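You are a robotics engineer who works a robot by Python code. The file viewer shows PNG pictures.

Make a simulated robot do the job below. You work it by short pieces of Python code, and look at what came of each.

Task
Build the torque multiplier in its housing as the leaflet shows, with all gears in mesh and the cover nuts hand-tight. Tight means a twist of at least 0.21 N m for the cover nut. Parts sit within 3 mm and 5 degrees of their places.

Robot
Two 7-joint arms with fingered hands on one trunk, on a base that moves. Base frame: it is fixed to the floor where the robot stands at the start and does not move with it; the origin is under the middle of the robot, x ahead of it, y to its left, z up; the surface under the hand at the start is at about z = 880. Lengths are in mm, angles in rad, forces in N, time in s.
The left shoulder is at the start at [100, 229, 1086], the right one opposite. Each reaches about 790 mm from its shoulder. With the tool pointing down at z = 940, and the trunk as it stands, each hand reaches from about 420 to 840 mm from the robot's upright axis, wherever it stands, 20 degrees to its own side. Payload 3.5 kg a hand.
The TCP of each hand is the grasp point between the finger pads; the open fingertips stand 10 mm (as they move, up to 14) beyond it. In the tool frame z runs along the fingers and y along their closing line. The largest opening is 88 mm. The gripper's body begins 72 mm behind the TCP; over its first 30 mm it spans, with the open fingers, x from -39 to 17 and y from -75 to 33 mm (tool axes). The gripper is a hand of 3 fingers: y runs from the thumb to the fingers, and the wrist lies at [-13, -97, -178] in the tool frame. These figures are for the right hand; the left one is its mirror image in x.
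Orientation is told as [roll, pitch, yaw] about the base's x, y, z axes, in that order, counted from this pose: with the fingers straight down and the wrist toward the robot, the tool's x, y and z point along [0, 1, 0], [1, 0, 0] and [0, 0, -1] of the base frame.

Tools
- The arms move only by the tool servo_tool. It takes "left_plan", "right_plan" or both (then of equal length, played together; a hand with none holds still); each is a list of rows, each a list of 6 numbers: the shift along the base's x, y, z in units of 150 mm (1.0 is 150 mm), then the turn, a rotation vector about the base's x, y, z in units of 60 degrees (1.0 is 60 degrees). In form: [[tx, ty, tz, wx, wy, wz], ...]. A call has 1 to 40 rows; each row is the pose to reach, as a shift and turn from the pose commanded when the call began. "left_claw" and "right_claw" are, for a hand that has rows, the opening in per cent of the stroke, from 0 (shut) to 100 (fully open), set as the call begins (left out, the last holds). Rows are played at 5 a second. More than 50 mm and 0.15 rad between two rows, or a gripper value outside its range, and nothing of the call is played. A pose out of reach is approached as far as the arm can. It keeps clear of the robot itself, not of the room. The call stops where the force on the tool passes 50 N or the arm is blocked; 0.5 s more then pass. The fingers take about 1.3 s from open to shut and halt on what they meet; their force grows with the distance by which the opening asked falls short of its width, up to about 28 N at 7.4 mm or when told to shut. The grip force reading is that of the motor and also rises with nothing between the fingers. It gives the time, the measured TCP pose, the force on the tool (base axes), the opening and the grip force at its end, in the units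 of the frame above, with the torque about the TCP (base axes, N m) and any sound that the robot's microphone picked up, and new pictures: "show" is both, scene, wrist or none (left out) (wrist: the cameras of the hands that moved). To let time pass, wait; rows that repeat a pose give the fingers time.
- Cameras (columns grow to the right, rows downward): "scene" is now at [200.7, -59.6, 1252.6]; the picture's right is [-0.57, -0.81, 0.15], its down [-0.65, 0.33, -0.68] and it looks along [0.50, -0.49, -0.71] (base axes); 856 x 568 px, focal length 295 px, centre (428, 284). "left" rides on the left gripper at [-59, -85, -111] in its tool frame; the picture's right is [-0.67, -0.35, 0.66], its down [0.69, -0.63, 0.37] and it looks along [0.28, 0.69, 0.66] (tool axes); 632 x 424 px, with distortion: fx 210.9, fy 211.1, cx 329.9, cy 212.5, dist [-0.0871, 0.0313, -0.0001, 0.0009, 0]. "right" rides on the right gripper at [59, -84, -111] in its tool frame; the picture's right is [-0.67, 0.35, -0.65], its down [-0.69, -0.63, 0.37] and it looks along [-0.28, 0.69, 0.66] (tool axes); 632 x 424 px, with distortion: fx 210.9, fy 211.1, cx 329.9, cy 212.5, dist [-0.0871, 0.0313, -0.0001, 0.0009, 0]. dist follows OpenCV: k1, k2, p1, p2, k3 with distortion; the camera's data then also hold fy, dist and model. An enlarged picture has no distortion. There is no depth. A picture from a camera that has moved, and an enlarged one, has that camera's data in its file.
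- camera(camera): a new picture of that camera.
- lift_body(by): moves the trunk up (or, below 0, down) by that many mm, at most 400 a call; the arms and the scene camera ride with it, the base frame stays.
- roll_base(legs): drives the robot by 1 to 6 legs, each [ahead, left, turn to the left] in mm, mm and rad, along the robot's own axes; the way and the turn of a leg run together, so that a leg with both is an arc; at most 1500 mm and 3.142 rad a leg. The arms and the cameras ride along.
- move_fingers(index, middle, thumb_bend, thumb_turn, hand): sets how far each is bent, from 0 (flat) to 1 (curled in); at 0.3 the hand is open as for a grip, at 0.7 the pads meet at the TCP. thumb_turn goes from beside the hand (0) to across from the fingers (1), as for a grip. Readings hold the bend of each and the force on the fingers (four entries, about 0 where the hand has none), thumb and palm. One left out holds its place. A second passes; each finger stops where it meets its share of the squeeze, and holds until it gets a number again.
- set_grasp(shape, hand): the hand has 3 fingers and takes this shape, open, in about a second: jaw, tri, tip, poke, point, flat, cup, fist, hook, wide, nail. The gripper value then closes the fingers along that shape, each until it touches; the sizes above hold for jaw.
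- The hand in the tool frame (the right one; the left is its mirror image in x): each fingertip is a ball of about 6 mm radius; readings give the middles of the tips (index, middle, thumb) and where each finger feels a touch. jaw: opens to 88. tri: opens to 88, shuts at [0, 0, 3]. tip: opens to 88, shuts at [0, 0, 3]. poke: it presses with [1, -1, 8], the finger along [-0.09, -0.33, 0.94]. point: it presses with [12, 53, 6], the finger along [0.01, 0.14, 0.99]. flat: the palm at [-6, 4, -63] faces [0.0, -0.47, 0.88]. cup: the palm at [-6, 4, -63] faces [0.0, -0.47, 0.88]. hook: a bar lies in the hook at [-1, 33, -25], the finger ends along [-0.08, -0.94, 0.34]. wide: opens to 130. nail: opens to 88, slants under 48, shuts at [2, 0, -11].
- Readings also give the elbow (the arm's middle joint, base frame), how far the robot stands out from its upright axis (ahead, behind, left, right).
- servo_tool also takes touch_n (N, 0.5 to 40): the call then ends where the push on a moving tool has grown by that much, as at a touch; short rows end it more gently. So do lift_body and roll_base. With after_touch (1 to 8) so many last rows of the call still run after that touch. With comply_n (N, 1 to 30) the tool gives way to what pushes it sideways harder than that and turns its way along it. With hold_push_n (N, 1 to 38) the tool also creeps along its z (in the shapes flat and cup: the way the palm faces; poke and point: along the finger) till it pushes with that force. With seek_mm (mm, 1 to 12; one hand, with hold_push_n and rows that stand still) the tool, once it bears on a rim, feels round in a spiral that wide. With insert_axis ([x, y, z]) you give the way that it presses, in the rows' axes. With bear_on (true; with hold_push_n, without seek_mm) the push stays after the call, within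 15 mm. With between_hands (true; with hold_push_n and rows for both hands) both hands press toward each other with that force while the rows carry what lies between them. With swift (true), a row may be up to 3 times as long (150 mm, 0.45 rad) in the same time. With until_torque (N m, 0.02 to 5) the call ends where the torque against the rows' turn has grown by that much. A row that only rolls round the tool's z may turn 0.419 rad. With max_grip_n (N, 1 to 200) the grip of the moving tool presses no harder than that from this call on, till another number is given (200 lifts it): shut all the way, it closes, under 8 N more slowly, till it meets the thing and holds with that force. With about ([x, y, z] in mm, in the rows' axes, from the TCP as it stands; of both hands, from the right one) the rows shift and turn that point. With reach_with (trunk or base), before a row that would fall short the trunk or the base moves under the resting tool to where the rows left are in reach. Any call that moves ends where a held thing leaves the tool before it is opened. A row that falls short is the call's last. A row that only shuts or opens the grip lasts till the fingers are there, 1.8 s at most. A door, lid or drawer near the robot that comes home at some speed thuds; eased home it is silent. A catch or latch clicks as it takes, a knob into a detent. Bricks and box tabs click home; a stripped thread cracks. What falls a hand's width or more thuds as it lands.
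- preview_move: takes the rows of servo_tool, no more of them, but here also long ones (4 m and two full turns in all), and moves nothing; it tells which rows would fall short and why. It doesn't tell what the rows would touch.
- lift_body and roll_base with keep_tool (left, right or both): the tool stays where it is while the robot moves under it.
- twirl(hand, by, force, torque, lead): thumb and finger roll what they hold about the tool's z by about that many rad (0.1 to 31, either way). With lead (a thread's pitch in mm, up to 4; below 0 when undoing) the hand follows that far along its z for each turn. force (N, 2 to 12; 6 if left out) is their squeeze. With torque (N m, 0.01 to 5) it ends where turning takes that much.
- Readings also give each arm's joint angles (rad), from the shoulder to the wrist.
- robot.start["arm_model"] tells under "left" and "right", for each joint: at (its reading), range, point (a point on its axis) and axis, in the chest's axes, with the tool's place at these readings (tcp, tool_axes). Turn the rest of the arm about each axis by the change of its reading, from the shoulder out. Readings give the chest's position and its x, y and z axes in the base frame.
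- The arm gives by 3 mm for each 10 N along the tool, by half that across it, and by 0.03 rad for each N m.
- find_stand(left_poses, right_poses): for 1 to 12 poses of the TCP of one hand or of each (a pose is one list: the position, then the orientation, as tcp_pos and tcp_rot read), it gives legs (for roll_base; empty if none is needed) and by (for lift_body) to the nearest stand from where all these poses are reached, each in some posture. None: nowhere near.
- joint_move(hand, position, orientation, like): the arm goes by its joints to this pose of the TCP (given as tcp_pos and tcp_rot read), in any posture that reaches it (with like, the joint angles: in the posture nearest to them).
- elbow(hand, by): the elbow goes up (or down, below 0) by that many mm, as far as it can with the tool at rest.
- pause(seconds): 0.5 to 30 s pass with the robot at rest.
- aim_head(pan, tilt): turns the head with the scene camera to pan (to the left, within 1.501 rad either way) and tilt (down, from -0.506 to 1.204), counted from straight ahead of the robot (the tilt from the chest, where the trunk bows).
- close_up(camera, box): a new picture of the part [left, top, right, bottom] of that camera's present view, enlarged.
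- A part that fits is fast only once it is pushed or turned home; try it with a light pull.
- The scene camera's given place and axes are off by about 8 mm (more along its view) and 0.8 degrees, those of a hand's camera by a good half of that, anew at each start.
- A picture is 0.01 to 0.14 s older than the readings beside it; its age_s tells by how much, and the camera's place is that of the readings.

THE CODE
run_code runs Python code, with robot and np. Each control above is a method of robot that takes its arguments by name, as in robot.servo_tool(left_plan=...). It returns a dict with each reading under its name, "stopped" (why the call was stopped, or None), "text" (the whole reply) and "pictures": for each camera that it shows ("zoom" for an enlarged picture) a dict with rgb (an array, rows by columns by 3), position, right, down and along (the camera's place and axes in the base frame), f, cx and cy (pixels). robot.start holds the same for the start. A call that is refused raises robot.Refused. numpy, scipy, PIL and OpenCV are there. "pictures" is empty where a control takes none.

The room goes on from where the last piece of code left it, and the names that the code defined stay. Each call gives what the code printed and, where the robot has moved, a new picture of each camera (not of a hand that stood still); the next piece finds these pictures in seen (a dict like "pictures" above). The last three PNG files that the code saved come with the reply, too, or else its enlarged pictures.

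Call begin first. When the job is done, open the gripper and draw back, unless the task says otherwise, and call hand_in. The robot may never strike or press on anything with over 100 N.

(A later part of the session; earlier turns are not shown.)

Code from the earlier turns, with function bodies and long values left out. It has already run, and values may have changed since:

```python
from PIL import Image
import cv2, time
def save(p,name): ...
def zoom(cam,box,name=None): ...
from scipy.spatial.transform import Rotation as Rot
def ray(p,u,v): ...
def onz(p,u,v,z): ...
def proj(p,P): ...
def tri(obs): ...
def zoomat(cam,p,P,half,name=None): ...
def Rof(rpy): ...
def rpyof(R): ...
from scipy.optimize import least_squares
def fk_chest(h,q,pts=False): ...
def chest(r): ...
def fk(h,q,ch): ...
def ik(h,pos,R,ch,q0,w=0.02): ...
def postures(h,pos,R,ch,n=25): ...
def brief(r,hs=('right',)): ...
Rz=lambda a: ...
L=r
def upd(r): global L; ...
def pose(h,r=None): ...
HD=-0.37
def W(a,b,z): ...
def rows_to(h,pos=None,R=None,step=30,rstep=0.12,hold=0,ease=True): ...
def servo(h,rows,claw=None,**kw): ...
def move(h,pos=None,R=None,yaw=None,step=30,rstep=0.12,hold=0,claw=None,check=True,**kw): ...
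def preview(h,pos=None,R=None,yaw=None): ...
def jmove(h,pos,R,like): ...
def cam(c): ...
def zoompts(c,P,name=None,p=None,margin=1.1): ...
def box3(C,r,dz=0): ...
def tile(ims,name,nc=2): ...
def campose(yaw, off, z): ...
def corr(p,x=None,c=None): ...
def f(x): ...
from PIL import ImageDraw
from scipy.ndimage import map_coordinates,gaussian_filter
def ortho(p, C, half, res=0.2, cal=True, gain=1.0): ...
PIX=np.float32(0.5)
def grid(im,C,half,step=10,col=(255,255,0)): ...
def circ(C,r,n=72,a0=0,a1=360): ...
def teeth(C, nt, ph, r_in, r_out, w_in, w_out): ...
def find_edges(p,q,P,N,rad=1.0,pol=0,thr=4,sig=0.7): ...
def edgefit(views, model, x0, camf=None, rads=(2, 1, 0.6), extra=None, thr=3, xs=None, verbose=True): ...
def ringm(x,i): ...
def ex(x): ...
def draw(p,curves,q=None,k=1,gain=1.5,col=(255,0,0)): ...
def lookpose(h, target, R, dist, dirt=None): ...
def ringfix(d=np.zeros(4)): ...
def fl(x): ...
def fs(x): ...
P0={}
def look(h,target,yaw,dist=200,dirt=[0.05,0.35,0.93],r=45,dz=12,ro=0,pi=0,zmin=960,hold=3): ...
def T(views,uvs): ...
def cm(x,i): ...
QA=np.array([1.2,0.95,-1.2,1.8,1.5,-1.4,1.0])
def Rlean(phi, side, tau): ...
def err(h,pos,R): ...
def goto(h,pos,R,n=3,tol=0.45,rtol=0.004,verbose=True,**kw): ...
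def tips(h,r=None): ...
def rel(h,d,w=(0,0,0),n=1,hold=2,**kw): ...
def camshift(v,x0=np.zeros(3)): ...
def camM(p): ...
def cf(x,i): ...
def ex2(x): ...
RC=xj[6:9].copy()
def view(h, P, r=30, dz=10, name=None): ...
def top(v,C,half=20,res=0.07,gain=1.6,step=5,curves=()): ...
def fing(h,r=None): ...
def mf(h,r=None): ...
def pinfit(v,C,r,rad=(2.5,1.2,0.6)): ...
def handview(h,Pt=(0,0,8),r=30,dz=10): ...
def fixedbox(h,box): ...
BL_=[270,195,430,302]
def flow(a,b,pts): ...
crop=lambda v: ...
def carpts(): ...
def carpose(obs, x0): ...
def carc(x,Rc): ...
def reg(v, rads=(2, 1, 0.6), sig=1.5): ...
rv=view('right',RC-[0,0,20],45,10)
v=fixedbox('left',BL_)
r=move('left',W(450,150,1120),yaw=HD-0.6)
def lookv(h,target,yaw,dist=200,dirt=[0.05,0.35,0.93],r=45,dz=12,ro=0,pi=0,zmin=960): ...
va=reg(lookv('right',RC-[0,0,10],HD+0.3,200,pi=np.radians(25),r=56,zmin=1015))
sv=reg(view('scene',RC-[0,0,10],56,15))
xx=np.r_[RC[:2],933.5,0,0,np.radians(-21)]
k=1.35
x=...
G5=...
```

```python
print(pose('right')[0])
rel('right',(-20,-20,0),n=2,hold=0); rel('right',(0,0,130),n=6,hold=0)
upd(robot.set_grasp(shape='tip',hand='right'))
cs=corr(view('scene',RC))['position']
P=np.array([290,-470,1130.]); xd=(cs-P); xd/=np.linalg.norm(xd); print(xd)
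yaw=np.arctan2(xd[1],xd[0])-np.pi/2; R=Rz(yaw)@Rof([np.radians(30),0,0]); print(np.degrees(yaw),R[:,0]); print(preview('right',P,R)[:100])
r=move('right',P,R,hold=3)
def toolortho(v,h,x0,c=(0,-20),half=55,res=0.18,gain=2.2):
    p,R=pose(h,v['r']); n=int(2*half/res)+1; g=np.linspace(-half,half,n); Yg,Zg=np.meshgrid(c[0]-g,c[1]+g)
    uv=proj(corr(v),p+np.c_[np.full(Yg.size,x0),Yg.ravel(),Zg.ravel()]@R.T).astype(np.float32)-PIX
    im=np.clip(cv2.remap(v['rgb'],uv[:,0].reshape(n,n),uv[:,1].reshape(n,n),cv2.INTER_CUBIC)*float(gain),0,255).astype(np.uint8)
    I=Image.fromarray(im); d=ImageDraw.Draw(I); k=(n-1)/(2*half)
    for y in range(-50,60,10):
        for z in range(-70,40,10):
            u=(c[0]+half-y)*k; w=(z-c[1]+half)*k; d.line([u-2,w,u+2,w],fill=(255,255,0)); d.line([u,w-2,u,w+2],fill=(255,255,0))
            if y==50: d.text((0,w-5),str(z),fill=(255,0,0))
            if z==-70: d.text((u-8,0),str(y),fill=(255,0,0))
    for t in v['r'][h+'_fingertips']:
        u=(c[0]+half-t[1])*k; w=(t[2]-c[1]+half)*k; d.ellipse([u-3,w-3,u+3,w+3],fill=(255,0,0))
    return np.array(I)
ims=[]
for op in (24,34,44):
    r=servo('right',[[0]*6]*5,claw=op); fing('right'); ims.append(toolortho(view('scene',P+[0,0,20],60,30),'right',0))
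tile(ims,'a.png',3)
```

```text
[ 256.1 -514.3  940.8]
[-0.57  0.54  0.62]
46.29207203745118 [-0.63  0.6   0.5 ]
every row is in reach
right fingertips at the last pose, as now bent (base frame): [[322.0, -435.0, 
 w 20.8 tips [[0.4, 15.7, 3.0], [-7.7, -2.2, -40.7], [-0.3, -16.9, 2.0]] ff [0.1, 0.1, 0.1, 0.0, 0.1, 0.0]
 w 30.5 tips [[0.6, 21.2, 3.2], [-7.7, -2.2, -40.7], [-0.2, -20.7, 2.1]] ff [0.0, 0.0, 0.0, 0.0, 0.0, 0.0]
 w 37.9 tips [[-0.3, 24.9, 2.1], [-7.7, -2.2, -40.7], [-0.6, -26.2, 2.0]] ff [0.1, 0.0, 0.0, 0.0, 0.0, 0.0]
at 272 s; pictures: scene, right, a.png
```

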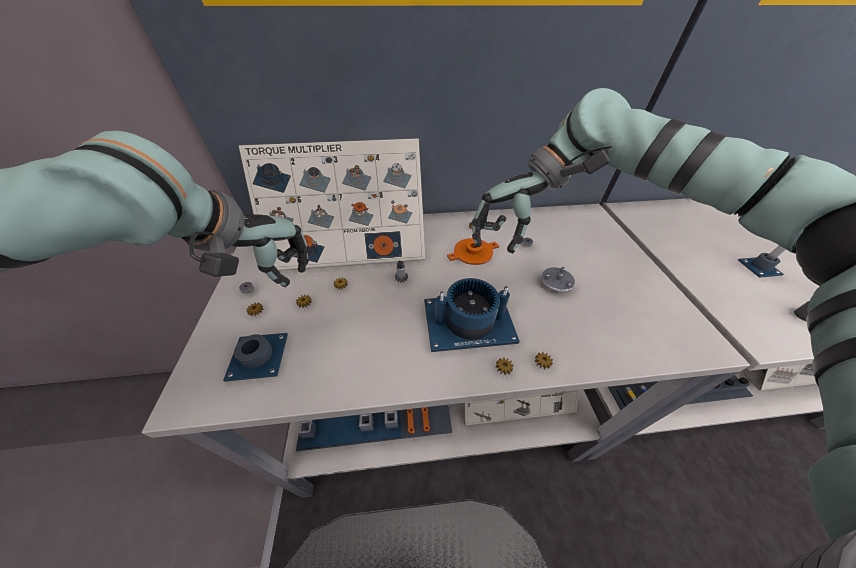

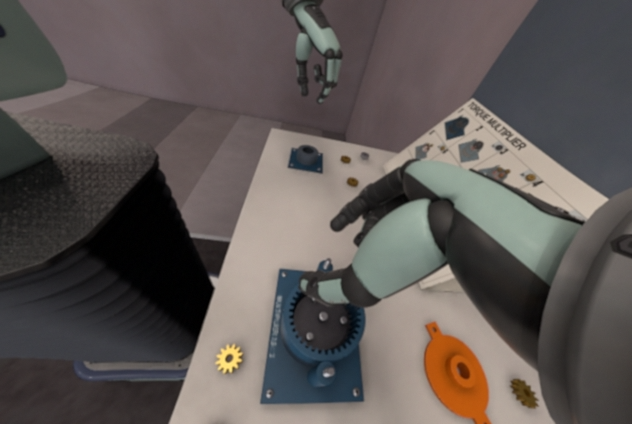

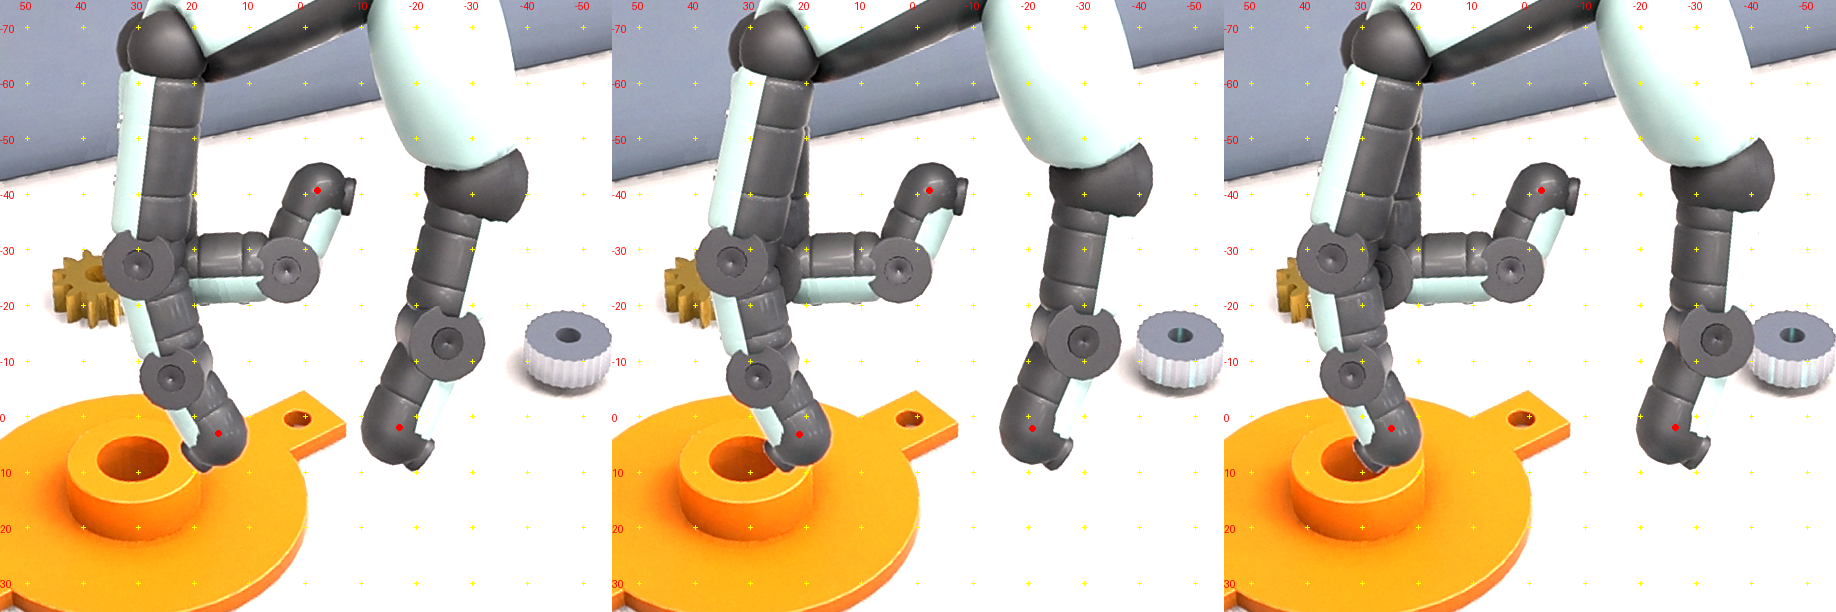

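```python
TP=[(11.55,1.75),(13.6,1.7),(15.2,1.27),(17.0,0.55)]
def gearpoly(TP=TP):
    o=[]
    for k in range(12):
        pts=[(r,-w) for r,w in TP]+[(r,w) for r,w in TP[::-1]]
        o+= [Rz(np.radians(30*k))@np.array([a,b,0]) for a,b in pts]
    return np.array(o)
GP=gearpoly(); GP2=np.roll(GP,-1,0); GM=(GP+GP2)/2; GN=np.cross(GP2-GP,[0,0,1]); GN/=np.linalg.norm(GN,axis=1)[:,None]
BORE,BN=circ([0,0,0],5.2,24)
def Rg(x): return Rot.from_rotvec([x[4],x[5],0]).as_matrix()@Rz(x[3])   # x: top centre, phase, tilt
def yel(v):
    if '_y' not in v:
        im=gaussian_filter(v['rgb'].astype(float),(0.8,0.8,0)); R_,G_,B_=im.transpose(2,0,1)
        y=(G_-B_)/(G_+B_+12); y=np.clip((y-0.08)/0.14,0,1)*np.clip((G_/(R_+1)-0.52)/0.08,0,1); v['_y']=y
    return v['_y']
def silh(v,q,x,th=12):
    R=Rg(x); Pt=x[:3]+GP@R.T; Pb=Pt-th*R[:,2]; ut=proj(q,Pt); ub=proj(q,Pb); lo=np.minimum(ut.min(0),ub.min(0))-8; hi=np.maximum(ut.max(0),ub.max(0))+8
    k=600/(hi-lo).max(); m=np.zeros((610,610),np.uint8); I=lambda u:np.round((u-lo)*k).astype(np.int32)
    cv2.fillPoly(m,[I(ut)],1); cv2.fillPoly(m,[I(ub)],1)
    for i in range(len(GP)): j=(i+1)%len(GP); cv2.fillConvexPoly(m,I(np.array([ut[i],ut[j],ub[j],ub[i]])),1)
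    Pm=np.r_[GM,GM-[0,0,th]]; Nm=np.r_[GN,GN]; u=I(proj(q,x[:3]+(Pm+0.7*Nm)@R.T)).clip(0,609)
    keep=m[u[:,1],u[:,0]]==0
    return Pm[keep],Nm[keep]
def sampv(a,uv): return map_coordinates(a,[uv[...,1]-.5,uv[...,0]-.5],order=1,cval=0)
def gear_init(v,x,rng=4,phs=np.arange(-15,15,2.5),th=12,Y=None):
    q=corr(v); Y=yel(v) if Y is None else Y; best=(-1e9,None); g=np.arange(-rng,rng+.01,0.4); D=np.array([(a,b,0) for a in g for b in g]); du=proj(q,x[:3]+D)-proj(q,x[:3])
    for ph in phs:
        y=x.copy(); y[3]+=np.radians(ph); P,N=silh(v,q,y,th); R=Rg(y)
        ui=proj(q,y[:3]+(P-0.6*N)@R.T); uo=proj(q,y[:3]+(P+0.7*N)@R.T)
        sc=(sampv(Y,ui[None]+du[:,None])-sampv(Y,uo[None]+du[:,None])).mean(1); j=sc.argmax()
        if sc[j]>best[0]: y[:3]+=D[j]; best=(sc[j],y)
    return best[1],best[0]
def gear_fit(views,x0,sig=(5,5,0.3,1,.001,.001),rads=(1.0,0.7,0.5),th=12,ws=None,prior=None,verbose=True,bore=True):
    x=np.array(x0,float); xp=x.copy() if prior is None else np.array(prior); sig=np.array(sig); ws=ws or [1]*len(views); qs=[corr(v) for v in views]
    for rad in rads:
        Ms=[]
        for v,q in zip(views,qs):
            P,N=silh(v,q,x,th); R=Rg(x); e,n2,ok,k=find_edges(v,q,x[:3]+P@R.T,N@R.T,rad,0,3); Y=yel(v); d=np.maximum(1.8,0.45*k)[:,None]*n2
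            ok&=(sampv(Y,e-d)-sampv(Y,e+d))>0.35; P,e,n2=P[ok],e[ok],n2[ok]
            if bore:
                eb,nb,okb,_=find_edges(v,q,x[:3]+BORE@R.T,BN@R.T,rad,0,2); okb&=sampv(Y,eb+2*nb)>0.6
                P=np.r_[P,BORE[okb]]; e=np.r_[e,eb[okb]]; n2=np.r_[n2,nb[okb]]
            Ms.append((P,e,n2))
        def f(x):
            R=Rg(x); r=np.concatenate([w*((proj(q,x[:3]+P@R.T)-e)*n2).sum(1) for q,(P,e,n2),w in zip(qs,Ms,ws)])
            return np.r_[np.sign(r)*np.sqrt(np.log1p((r/0.8)**2))*0.8,(x-xp)/sig]
        s=least_squares(f,x,x_scale=[1,1,1,.05,.05,.05],max_nfev=20); x=s.x
    if verbose: print('gear',x[:3],'ph %.1f'%np.degrees(x[3]),'tilt',np.degrees(x[4:6]),'n',[len(m[0]) for m in Ms],'res %.2f'%np.median(np.abs(s.fun[:-6])))
    return x
def gearc(x,th=12): R=Rg(x); return [x[:3]+GP@R.T,x[:3]+BORE@R.T]
t0=time.time()
for v in G5:
    y,sc=gear_init(v,np.r_[P0['g5'][:2],893.5,0,0,0]); print(y,sc); y=gear_fit([v],y,sig=(5,5,3,1,.001,.001))
print(time.time()-t0)
xg5=gear_fit(G5[:2],y,sig=(5,5,3,1,.1,.1))
tile([draw(v,gearc(xg5),None,1,1.2) for v in G5[:2]],'a.png')
```

```text
[ 197.33 -476.49  893.5     0.      0.      0.  ] 0.8979132796720508
gear [ 197.24 -476.62  893.43] ph 1.2 tilt [ 0.01 -0.02] n [137] res 0.51
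[ 196.93 -476.89  893.5     0.04    0.      0.  ] 0.893281887789853
gear [ 197.24 -476.77  892.6 ] ph 1.2 tilt [ 0.01 -0.  ] n [105] res 0.37
[ 197.73 -476.89  893.5     0.04    0.      0.  ] 0.8103351000200506
gear [ 197.53 -476.55  894.01] ph 1.2 tilt [-0. -0.] n [92] res 0.18
1.1248984336853027
gear [ 197.36 -476.59  892.11] ph 1.1 tilt [-0.09 -0.31] n [143, 106] res 0.60
at 272 s; pictures: a.png
```

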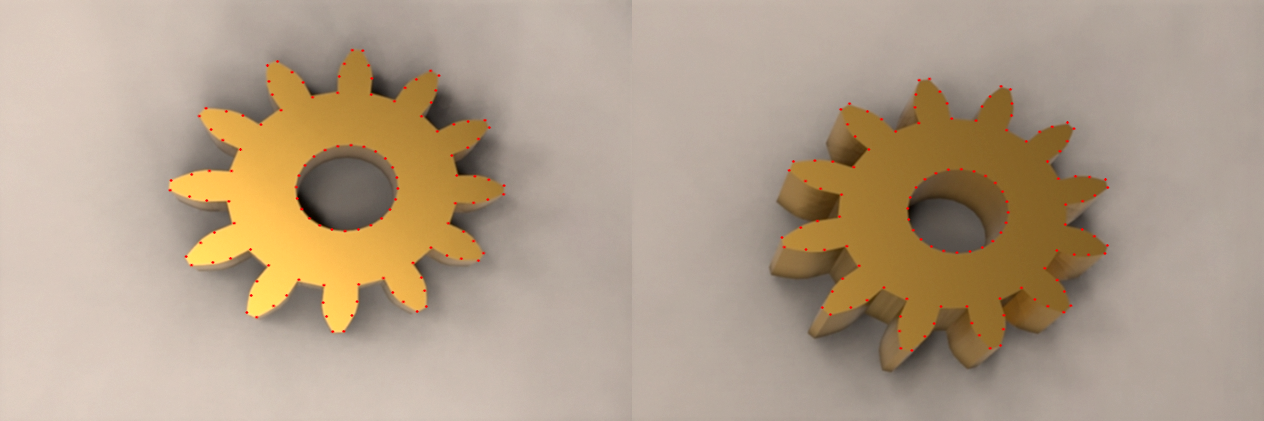

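```python
TAU=np.radians(30); ZG=893.3
def ev(a): return np.array([np.cos(a),np.sin(a),0.])
def ikchk(h,pos,R):
    q,e,m=ik(h,np.array(pos,float),R,chest(L),np.array(L[h+'_joint angles']),w=0.1); print('ik',q,round(e,2),'margin',round(m,2),'elbow',fk(h,q,chest(L))[2][3]); return q
def grasp_tcp(g,e,R,u=9.5,dz=4.8): return np.array(g[:3])-u*ev(e)-[0,0,dz]-R@[0,0,2.5]
def gear_see(h,g,sig=(5,5,0.7,1,.001,.001),rng=4,phs=np.arange(-7.5,8,2.5)):
    v=view(h,g[:3]-[0,0,6],24,8); y,sc=gear_init(v,np.array(g,float),rng,phs); print('score %.2f'%sc,end=' '); y=gear_fit([v],y,sig=sig); return y,v
g=xg5.copy(); g[2]=ZG; g[4:]=0
e=g[3]-np.radians(15); Rp=Rlean(e,+1,TAU); t=grasp_tcp(g,e,Rp)
ikchk('right',t,Rp)
r=move('right',t+[0,0,130],Rp,claw=42); r=move('right',t+[0,0,22],Rp,step=20,hold=3); brief(r); fing('right')
y,v=gear_see('right',g)
sv=view('scene',g[:3],40,20)
tile([draw(v,gearc(y)+[tips('right')],None,1.35,1.2),sv],'a.png')
```

```text
ik [ 0.28  1.18 -0.62  2.16  1.54 -0.81 -0.96] 0.01 margin 0.35 elbow [-173.6  -659.35 1095.28]
t=276 stopped=None 
 right pos [184.3, -474.6, 913.4] rot [-0.522, -0.001, 1.325] F [0.2, -0.5, -0.5] M [0.01, -0.01, 0.0] w 37.4 gf 0.0 right joints allow a turn about the tool's z of: [1.92, -4.538]
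 w 37.4 tips [[-0.5, 24.4, 2.6], [-7.7, -2.2, -40.7], [-0.1, -25.0, 2.0]] ff [0.0, 0.0, 0.1, 0.0, 0.1, 0.0]
score 0.00 numpy/_core/fromnumeric.py:3860: RuntimeWarning: Mean of empty slice.
  return _methods._mean(a, axis=axis, dtype=dtype,
numpy/_core/_methods.py:144: RuntimeWarning: invalid value encountered in scalar divide
  ret = ret.dtype.type(ret / rcount)
gear [ 193.36 -480.59  893.3 ] ph -6.4 tilt [0. 0.] n [0] res nan
at 276 s; pictures: scene, right, a.png
```

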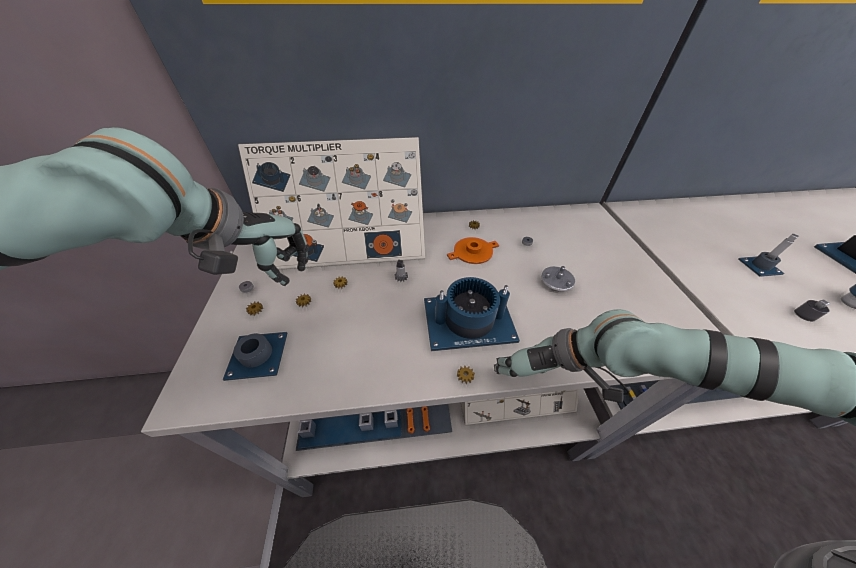

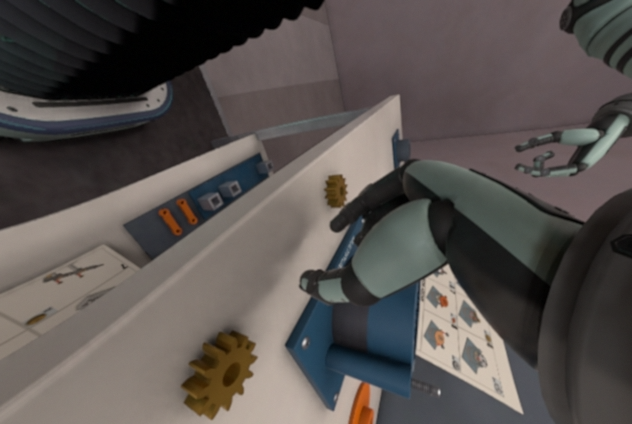

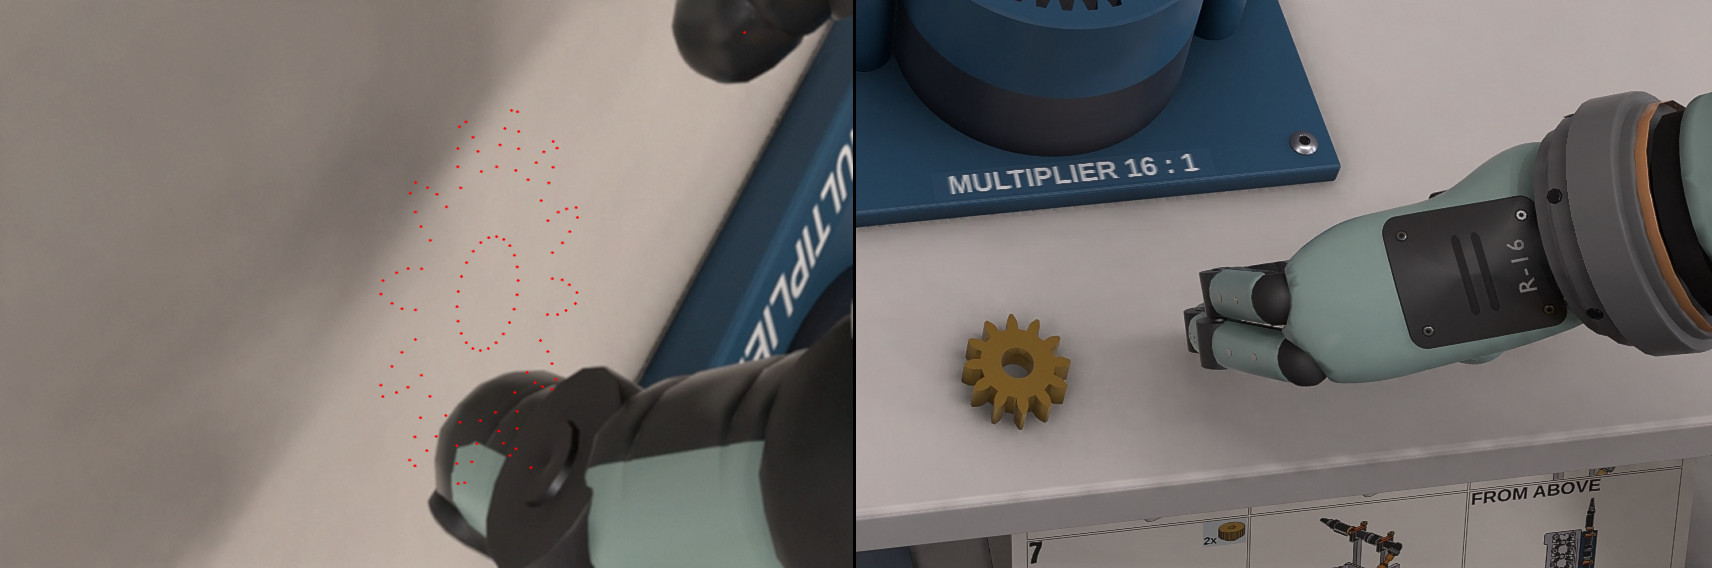

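```python
print(L['text'])
p=cam('scene'); p['cam']='scene'; P0['g5']=onz(corr(p),466,372,ZG); print(P0['g5'])
v=view('scene',P0['g5'],24,8); y,sc=gear_init(v,np.r_[P0['g5'],0,0,0]); xg5=gear_fit([v],y,sig=(5,5,.3,1,.001,.001))
print(xg5[:2]-g[:2])
```

```text
clock: 276.3
left_tcp_pos: [381.3, -174.5, 1120.1]
left_tcp_rot: [0.01, 0.002, -0.97]
left_force: [-0.8, -1.2, 0.5]
left_mean force: [0.17, -0.46, -0.23]
left_moment: [-0.01, -0.01, 0.02]
left_gripper_width: 20.0
left_gripper_force: 0.1
left_shape: tip
left_bend: [0.61, 0.93, 0.61, 1.0]
left_finger forces: [0.0, 0.0, 0.1, 0.0, 0.0, 0.1]
left_fingertips: [[-0.2, 16.3, 3.0], [7.5, -2.9, -39.0], [-0.3, -16.1, 1.7]]
left_joint angles: [1.424, 1.288, -1.051, 2.162, 1.747, -1.326, 1.061]
left_elbow: [310.3, 195.8, 1273.1]
right_tcp_pos: [184.3, -474.6, 913.4]
right_tcp_rot: [-0.522, -0.001, 1.325]
right_force: [0.2, -0.5, -0.5]
right_mean force: [-0.27, 0.21, -0.24]
right_moment: [0.01, -0.01, 0.0]
right_gripper_width: 37.4
right_gripper_force: 0.0
right_shape: tip
right_bend: [0.53, 0.93, 0.52, 1.0]
right_finger forces: [0.0, 0.0, 0.1, 0.0, 0.1, 0.0]
right_fingertips: [[-0.5, 24.4, 2.6], [-7.7, -2.2, -40.7], [-0.1, -25.0, 2.0]]
right_joint angles: [0.565, 1.396, -0.944, 2.231, 1.504, -0.565, -0.874]
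right_elbow: [-153.4, -684.3, 1165.6]
right joints allow a turn about the tool's z of: [1.92, -4.538]
trunk travel left (down, up): [-295.0, 160.0]
robot x, y, heading: [-91.7, -150.2, -0.368]
stands out: [487.0, 258.0, 527.0, 587.0]
chest position: [-95.3, -146.3, 1216.5]
chest axes: [[0.9283, -0.3646, -0.0733], [0.3656, 0.9308, 0.0003], [0.0681, -0.0271, 0.9973]]
head pan, tilt: [-0.099, 0.749]
[ 217.97 -398.7   893.3 ]
gear [ 215.9  -397.32  893.34] ph 4.8 tilt [-0. -0.] n [97] res 0.18
[18.54 79.27]
at 276 s; pictures: 383_zoom.png
```

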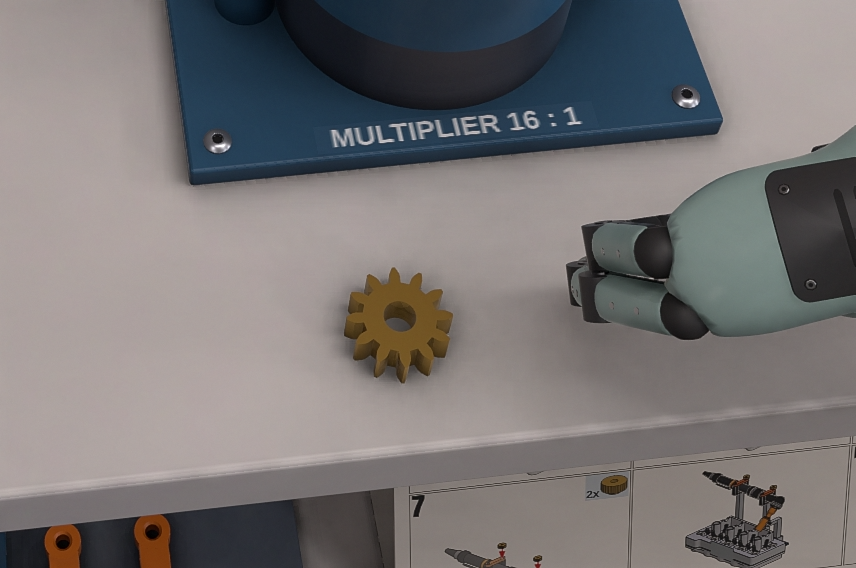

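```python
r=rel('right',(0,0,100),n=10); brief(r); print(r['right_joint angles'])
def scan(h,g,sides=(1,-1),tau=TAU,off=15,q0=None):
    for side in sides:
        for k in range(-6,6):
            e=g[3]+np.radians(off+30*k); R=Rlean(e,side,tau); t=grasp_tcp(g,e,R)
            q,er,m=ik(h,t,R,chest(L),QA if q0 is None else q0,w=0.1)
            if er<0.2 and m>0.15 and q[4]>0 and q[5]<0: print('side',side,'k',k,'e %.0f'%np.degrees(e),q,'m %.2f'%m,'elbow',fk(h,q,chest(L))[2][3].round())
scan('right',xg5)
```

```text
t=279 stopped=None 
 right pos [185.7, -474.3, 1014.6] rot [-0.52, -0.001, 1.325] F [-0.7, -0.2, -0.5] M [-0.01, -0.01, -0.01] w 37.4 gf 0.1 right joints allow a turn about the tool's z of: [0.349, -3.316]
[0.735, 1.583, -0.831, 2.367, 1.803, -0.675, -0.801]
side 1 k -6 e -160 [ 1.87  0.23 -2.18  1.61  2.26 -1.75  2.82] m 0.19 elbow [ 170. -430. 1274.]
side 1 k -5 e -130 [ 1.8   0.32 -2.08  1.88  1.83 -1.86  2.76] m 0.24 elbow [ 165. -460. 1262.]
side 1 k -4 e -100 [ 1.39  0.57 -1.79  2.15  1.36 -2.24  2.44] m 0.37 elbow [ 116. -554. 1169.]
side 1 k -3 e -70 [ 0.31  0.51 -0.83  2.31  0.48 -1.85  0.74] m 0.21 elbow [-103. -532.  955.]
side 1 k -2 e -40 [ 0.27  0.75 -0.71  2.34  0.74 -1.33  0.08] m 0.18 elbow [-136. -587.  991.]
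side 1 k -1 e -10 [ 0.36  0.93 -0.68  2.21  1.34 -1.04 -0.71] m 0.31 elbow [-133. -628. 1036.]
side 1 k 0 e 20 [ 0.45  0.87 -0.61  1.97  1.97 -1.39 -1.34] m 0.54 elbow [-101. -624. 1035.]
side 1 k 1 e 50 [ 0.69  0.83 -0.77  1.71  2.38 -1.79 -1.66] m 0.49 elbow [ -38. -623. 1059.]
side 1 k 2 e 80 [ 1.01  0.76 -1.11  1.47  2.66 -2.08 -1.97] m 0.20 elbow [  35. -610. 1106.]
side -1 k -6 e -160 [ 1.14  0.53 -1.2   1.17  2.7  -2.17 -0.52] m 0.16 elbow [  93. -553. 1107.]
side -1 k 0 e 20 [-0.1   0.08 -0.55  2.3   0.01 -1.8   1.98] m 0.21 elbow [-177. -381.  914.]
side -1 k 1 e 50 [-0.04  0.37 -0.4   2.33  0.52 -1.53  1.54] m 0.18 elbow [-190. -472.  929.]
side -1 k 2 e 80 [ 0.24  0.88 -0.56  2.19  1.01 -1.06  1.19] m 0.32 elbow [-158. -612. 1018.]
side -1 k 3 e 110 [ 0.44  0.91 -0.63  1.93  1.7  -1.09  0.4 ] m 0.58 elbow [-109. -629. 1041.]
side -1 k 4 e 140 [ 0.6   0.71 -0.59  1.63  2.12 -1.63  0.03] m 0.74 elbow [ -43. -601. 1028.]
side -1 k 5 e 170 [ 0.87  0.63 -0.85  1.36  2.44 -1.95 -0.24] m 0.42 elbow [  31. -585. 1063.]
at 279 s; pictures: scene, right
```

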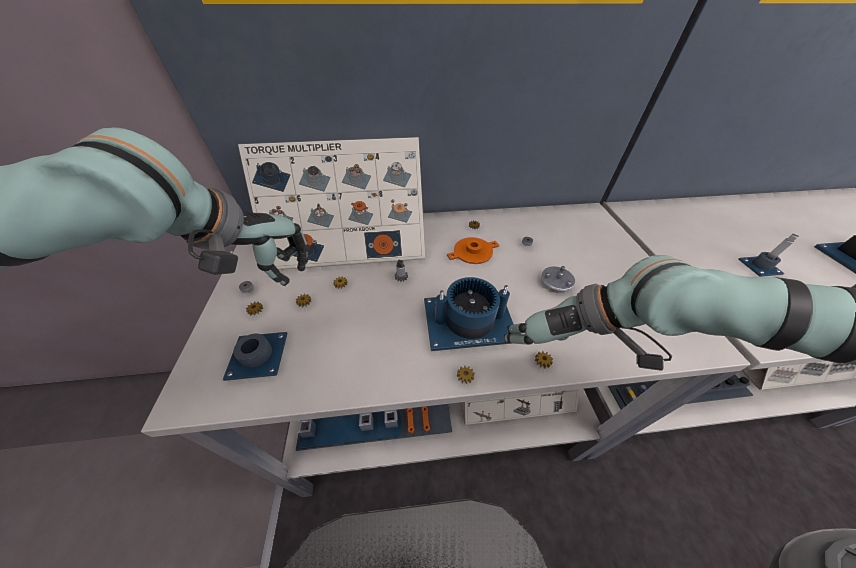

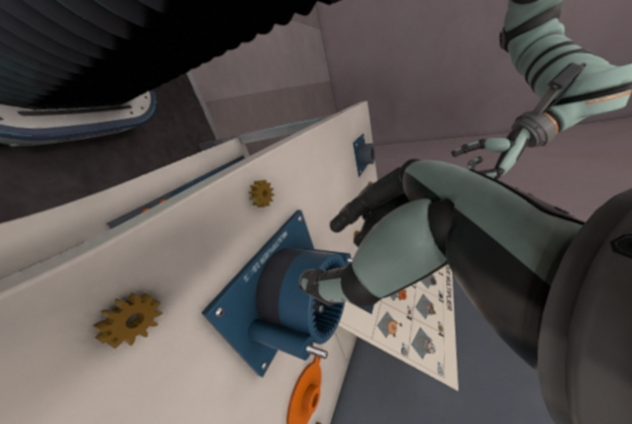

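```python
def down(h,dz,touch=2.5,step=4,hold=2):
    return rel(h,(0,0,-dz),n=int(np.ceil(dz/step)),hold=hold,touch_n=touch)
g=xg5.copy(); g[2]=ZG; e=g[3]+np.radians(105); Rp=Rlean(e,-1,TAU); t=grasp_tcp(g,e,Rp)
print(preview('right',t+[0,0,140],Rp)[:80])
r=move('right',t+[0,0,140],Rp,hold=1); r=move('right',t+[0,0,70],Rp,step=15,hold=2); brief(r)
r=down('right',pose('right')[0][2]-t[2]-22); brief(r); print(r['right_joint angles'])
y,v=gear_see('right',g)
sv=view('scene',g[:3],40,20)
tile([draw(v,gearc(y)+[tips('right')],None,1.35,1.2),sv],'a.png')
```

```text
every row is in reach
right fingertips at the last pose, as now bent (base frame
t=283 stopped=None 
 right pos [221.6, -408.0, 961.5] rot [0.52, -0.003, 0.345] F [-0.6, -0.5, 0.3] M [0.0, -0.01, -0.02] w 37.4 gf 0.1 right joints allow a turn about the tool's z of: [2.618, -1.396]
t=287 stopped=None 
 right pos [218.4, -406.8, 912.3] rot [0.52, -0.003, 0.347] F [0.0, 0.2, 0.2] M [-0.01, 0.01, -0.01] w 37.4 gf 0.1 right joints allow a turn about the tool's z of: [0.0, -1.571]
[0.82, 1.18, -1.133, 2.007, 1.752, -0.649, 0.38]
score 0.72 gear [ 214.6  -397.88  894.07] ph 4.7 tilt [ 0.   -0.01] n [76] res 0.34
at 287 s; pictures: scene, right, a.png
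```

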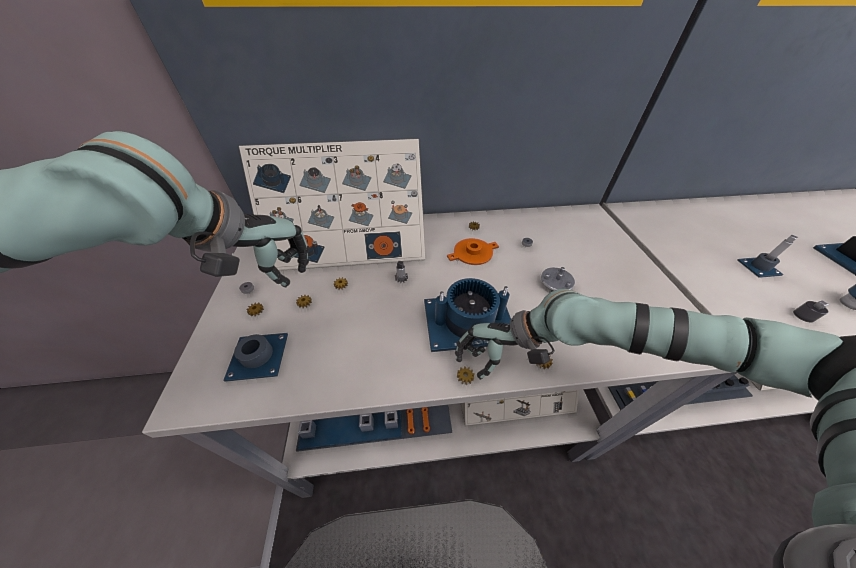

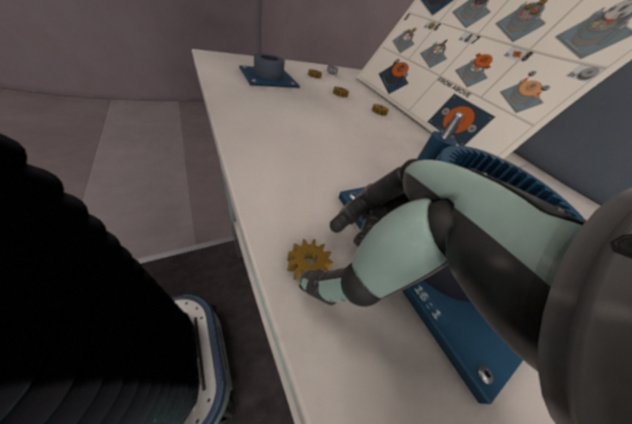

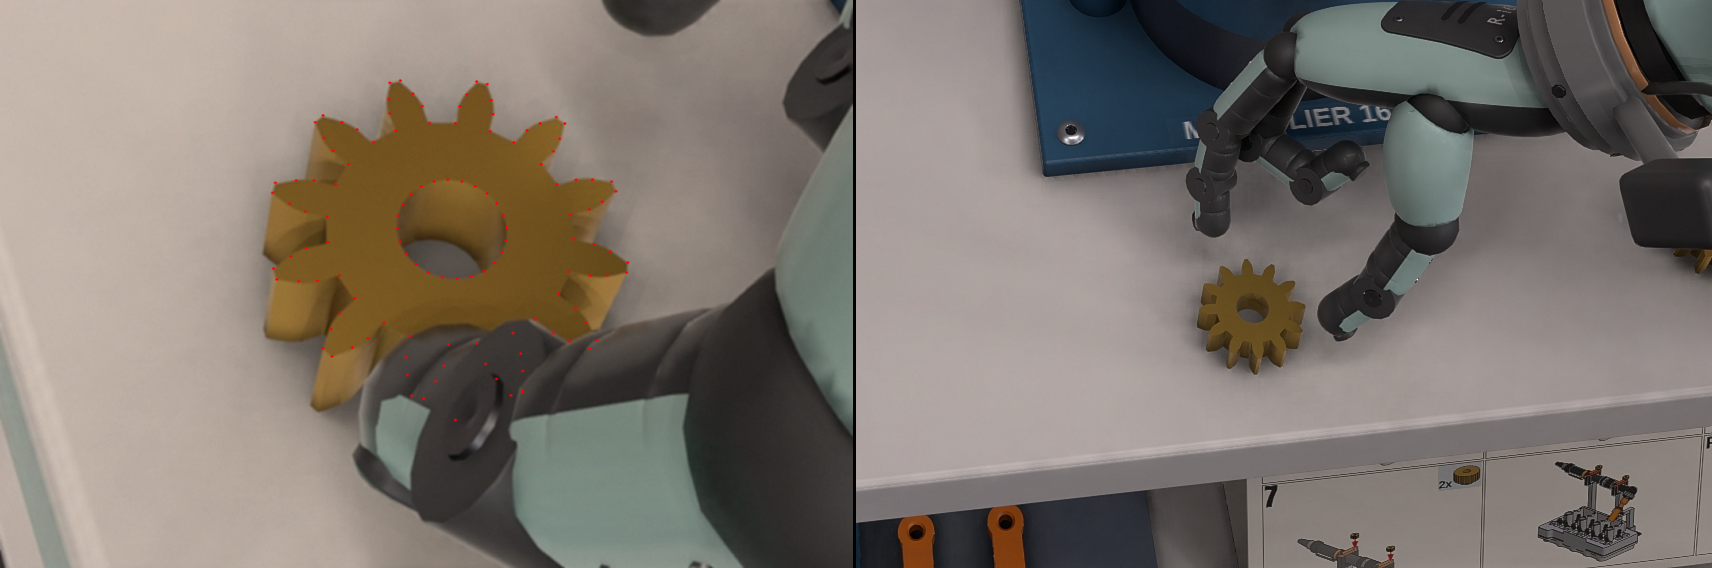

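```python
t=grasp_tcp(y,e,Rp); d=t-pose('right')[0]; print(d)
r=rel('right',(d[0],d[1],-8),n=2,touch_n=2.5); r=down('right',-d[2]-8+4,touch=1.5,step=2); brief(r); fing('right')
r=rel('right',(0,0,0.8)); y1,v1=gear_see('right',y)
print('left to go',grasp_tcp(y1,e,Rp)-pose('right')[0])
r=servo('right',[[0]*6]*7,claw=0,max_grip_n=10); brief(r); fing('right'); print(r.get('right_touch'))
y2,v2=gear_see('right',y1,sig=(3,3,1,1,.1,.1))
sv=view('scene',g[:3],30,10)
tile([draw(v1,gearc(y1),None,1.35,1.2),draw(v2,gearc(y2)+[tips('right')],None,1.35,1.2),sv],'a.png')
```

```text
[ -0.15  -1.19 -20.86]
t=290 stopped=stopped in row 10 (right hand): the force on the tool changed by as much as was asked; the commanded pose now lies on the row's line, as far along as the tool got 
 right pos [219.9, -408.1, 891.3] rot [0.52, -0.001, 0.347] F [0.5, 0.0, 0.2] M [0.05, 0.0, -0.02] w 37.5 gf 0.0 right joints allow a turn about the tool's z of: [0.0, -1.745] stopped in row 10 (right hand): the force on the tool changed by as much as was asked; the commanded pose now lies on the row's line, as far along as the tool got
 w 37.5 tips [[-0.5, 24.4, 2.6], [-7.7, -2.2, -40.7], [-0.1, -25.0, 2.0]] ff [0.0, 0.0, 0.0, 0.0, 0.1, 0.0]
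score 0.92 gear [ 215.27 -397.94  893.99] ph 4.8 tilt [ 0.   -0.02] n [89] res 0.47
left to go [ 0.22  0.65 -0.74]
t=293 stopped=None 
 right pos [218.7, -408.7, 892.0] rot [0.52, -0.001, 0.347] F [-0.6, -0.9, 1.6] M [0.01, 0.01, -0.03] w 19.1 gf 9.9 right joints allow a turn about the tool's z of: [0.0, -1.745]
 w 19.1 tips [[-0.5, 13.8, 3.4], [-7.1, -2.2, -50.1], [-0.4, -17.1, 1.7]] ff [9.7, 0.0, 0.0, 0.0, 9.8, 0.1]
[[-0.4, 11.8, 2.5], None, [0.3, -14.2, 1.8]]
score 0.73 gear [ 213.35 -398.    893.94] ph 4.8 tilt [ 0.26 -0.3 ] n [77] res 0.39
at 293 s; pictures: scene, right, a.png
```

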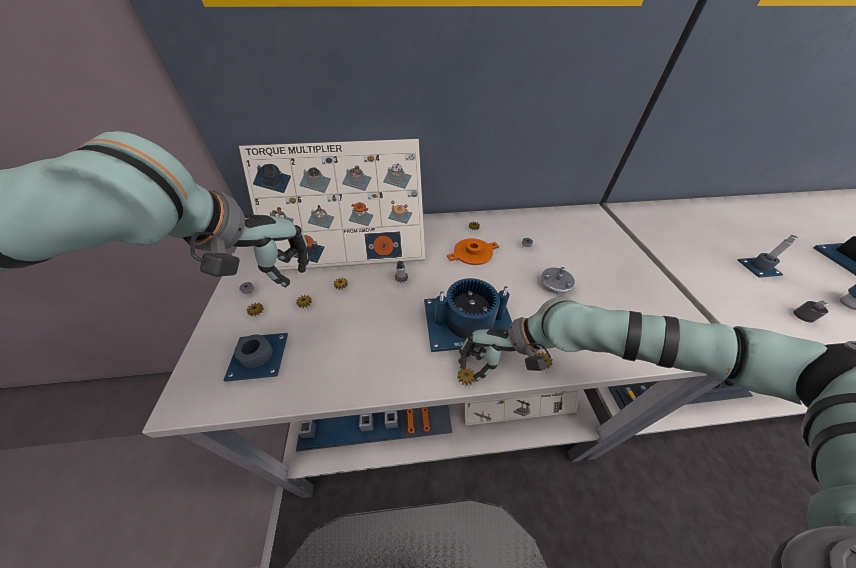

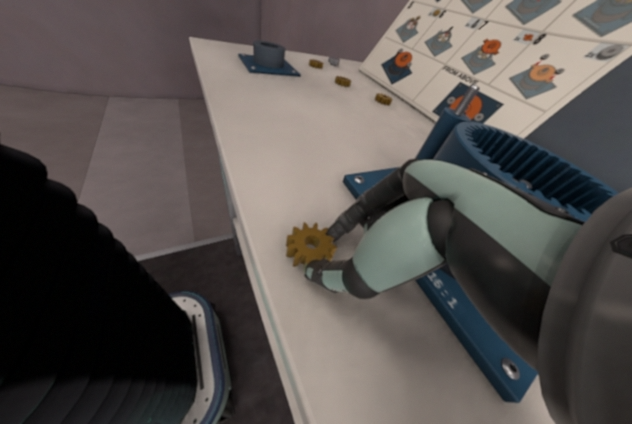

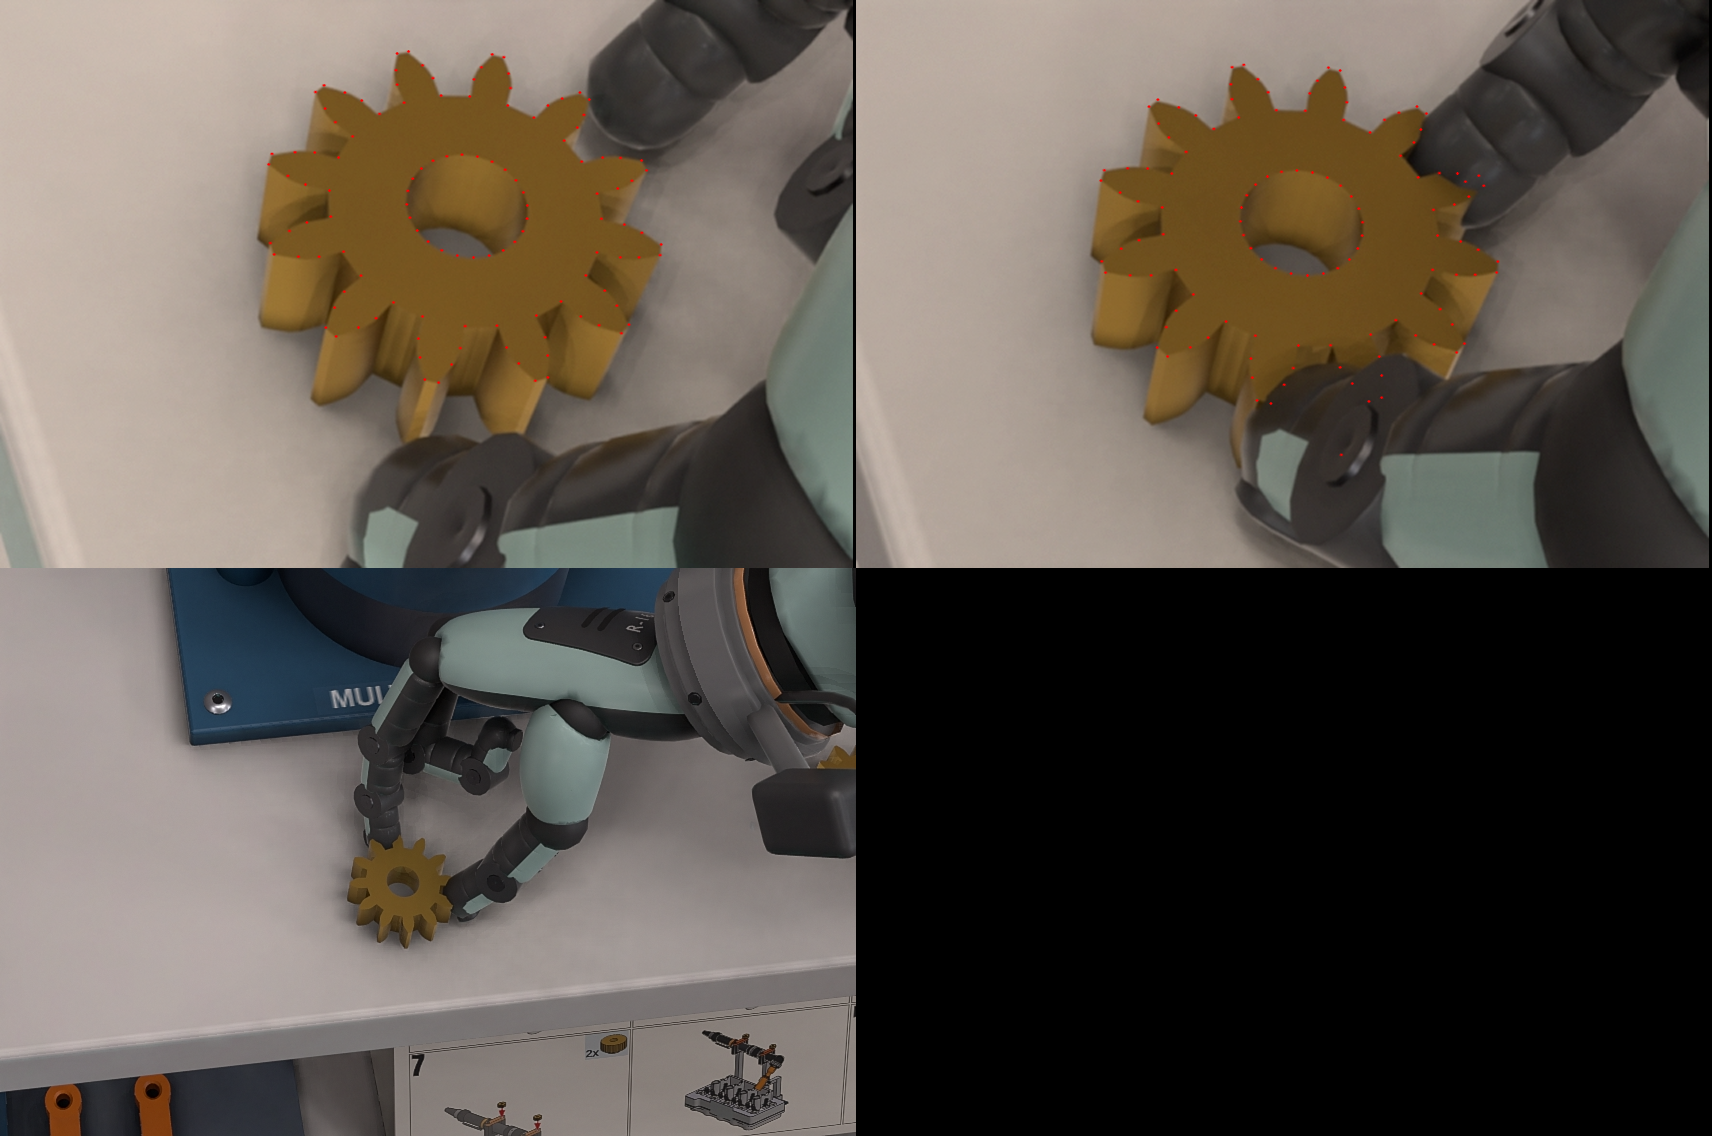

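```python
def gear_in_tool(h,x,r=None):
    p,R=pose(h,r); return R.T@(x[:3]-p),R.T@Rg(x)
def gear_from_tool(h,gt,r=None):
    p,R=pose(h,r); M=R@gt[1]; z=M[:,2]; ax=np.cross([0,0,1],z); ang=np.arcsin(np.linalg.norm(ax)); w=ax/max(np.linalg.norm(ax),1e-9)*ang
    Mz=Rot.from_rotvec(-w).as_matrix()@M; return np.r_[p+R@gt[0],np.arctan2(Mz[1,0],Mz[0,0]),w[:2]]
def track(h,gt,rng=2.4,verbose=True):
    x=gear_from_tool(h,gt); v=view(h,x[:3]-[0,0,6],24,8); y,sc=gear_init(v,x,rng,np.arange(-7.5,8,2.5)); y=gear_fit([v],y,sig=(1.5,1.5,1.,1,.1,.1),prior=x,rads=(1.5,1,.7,.5),verbose=verbose)
    return gear_in_tool(h,y),y,v
gt=gear_in_tool('right',y2); print(gt[0])
r=rel('right',(0,0,12),n=4,hold=3); brief(r); fing('right')
for i in range(4):
    gt,y,v=track('right',gt); print(gt[0],L['right_gripper_width']); upd(robot.pause(seconds=2))
tile([draw(v,gearc(y),None,1.35,1.2),draw(view('scene',y[:3],30,10),gearc(y))],'a.png')
```

```text
[11.27 -1.39  4.21]
t=295 stopped=None 
 right pos [218.6, -407.7, 904.3] rot [0.52, -0.003, 0.345] F [-0.3, -0.6, -0.7] M [-0.03, 0.06, -0.04] w 19.1 gf 9.5 right joints allow a turn about the tool's z of: [0.0, -1.571]
 w 19.1 tips [[-0.5, 13.8, 3.4], [-7.1, -2.2, -50.1], [-0.4, -17.1, 1.7]] ff [9.8, 0.1, 0.0, 0.0, 10.0, 0.1]
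gear [ 213.04 -396.94  905.97] ph 4.7 tilt [-2.54 -1.28] n [75] res 0.42
[11.25 -1.59  4.51] 19.1
gear [ 213.05 -397.01  906.34] ph 4.6 tilt [-2.65 -1.33] n [75] res 0.40
[11.26 -1.57  4.55] 19.1
gear [ 213.13 -396.97  906.21] ph 4.6 tilt [-2.65 -1.54] n [72] res 0.42
[11.21 -1.48  4.67] 19.1
gear [ 213.1  -396.98  906.24] ph 4.7 tilt [-2.47 -1.33] n [73] res 0.41
[11.22 -1.51  4.64] 19.1
at 303 s; pictures: scene, right, a.png
```

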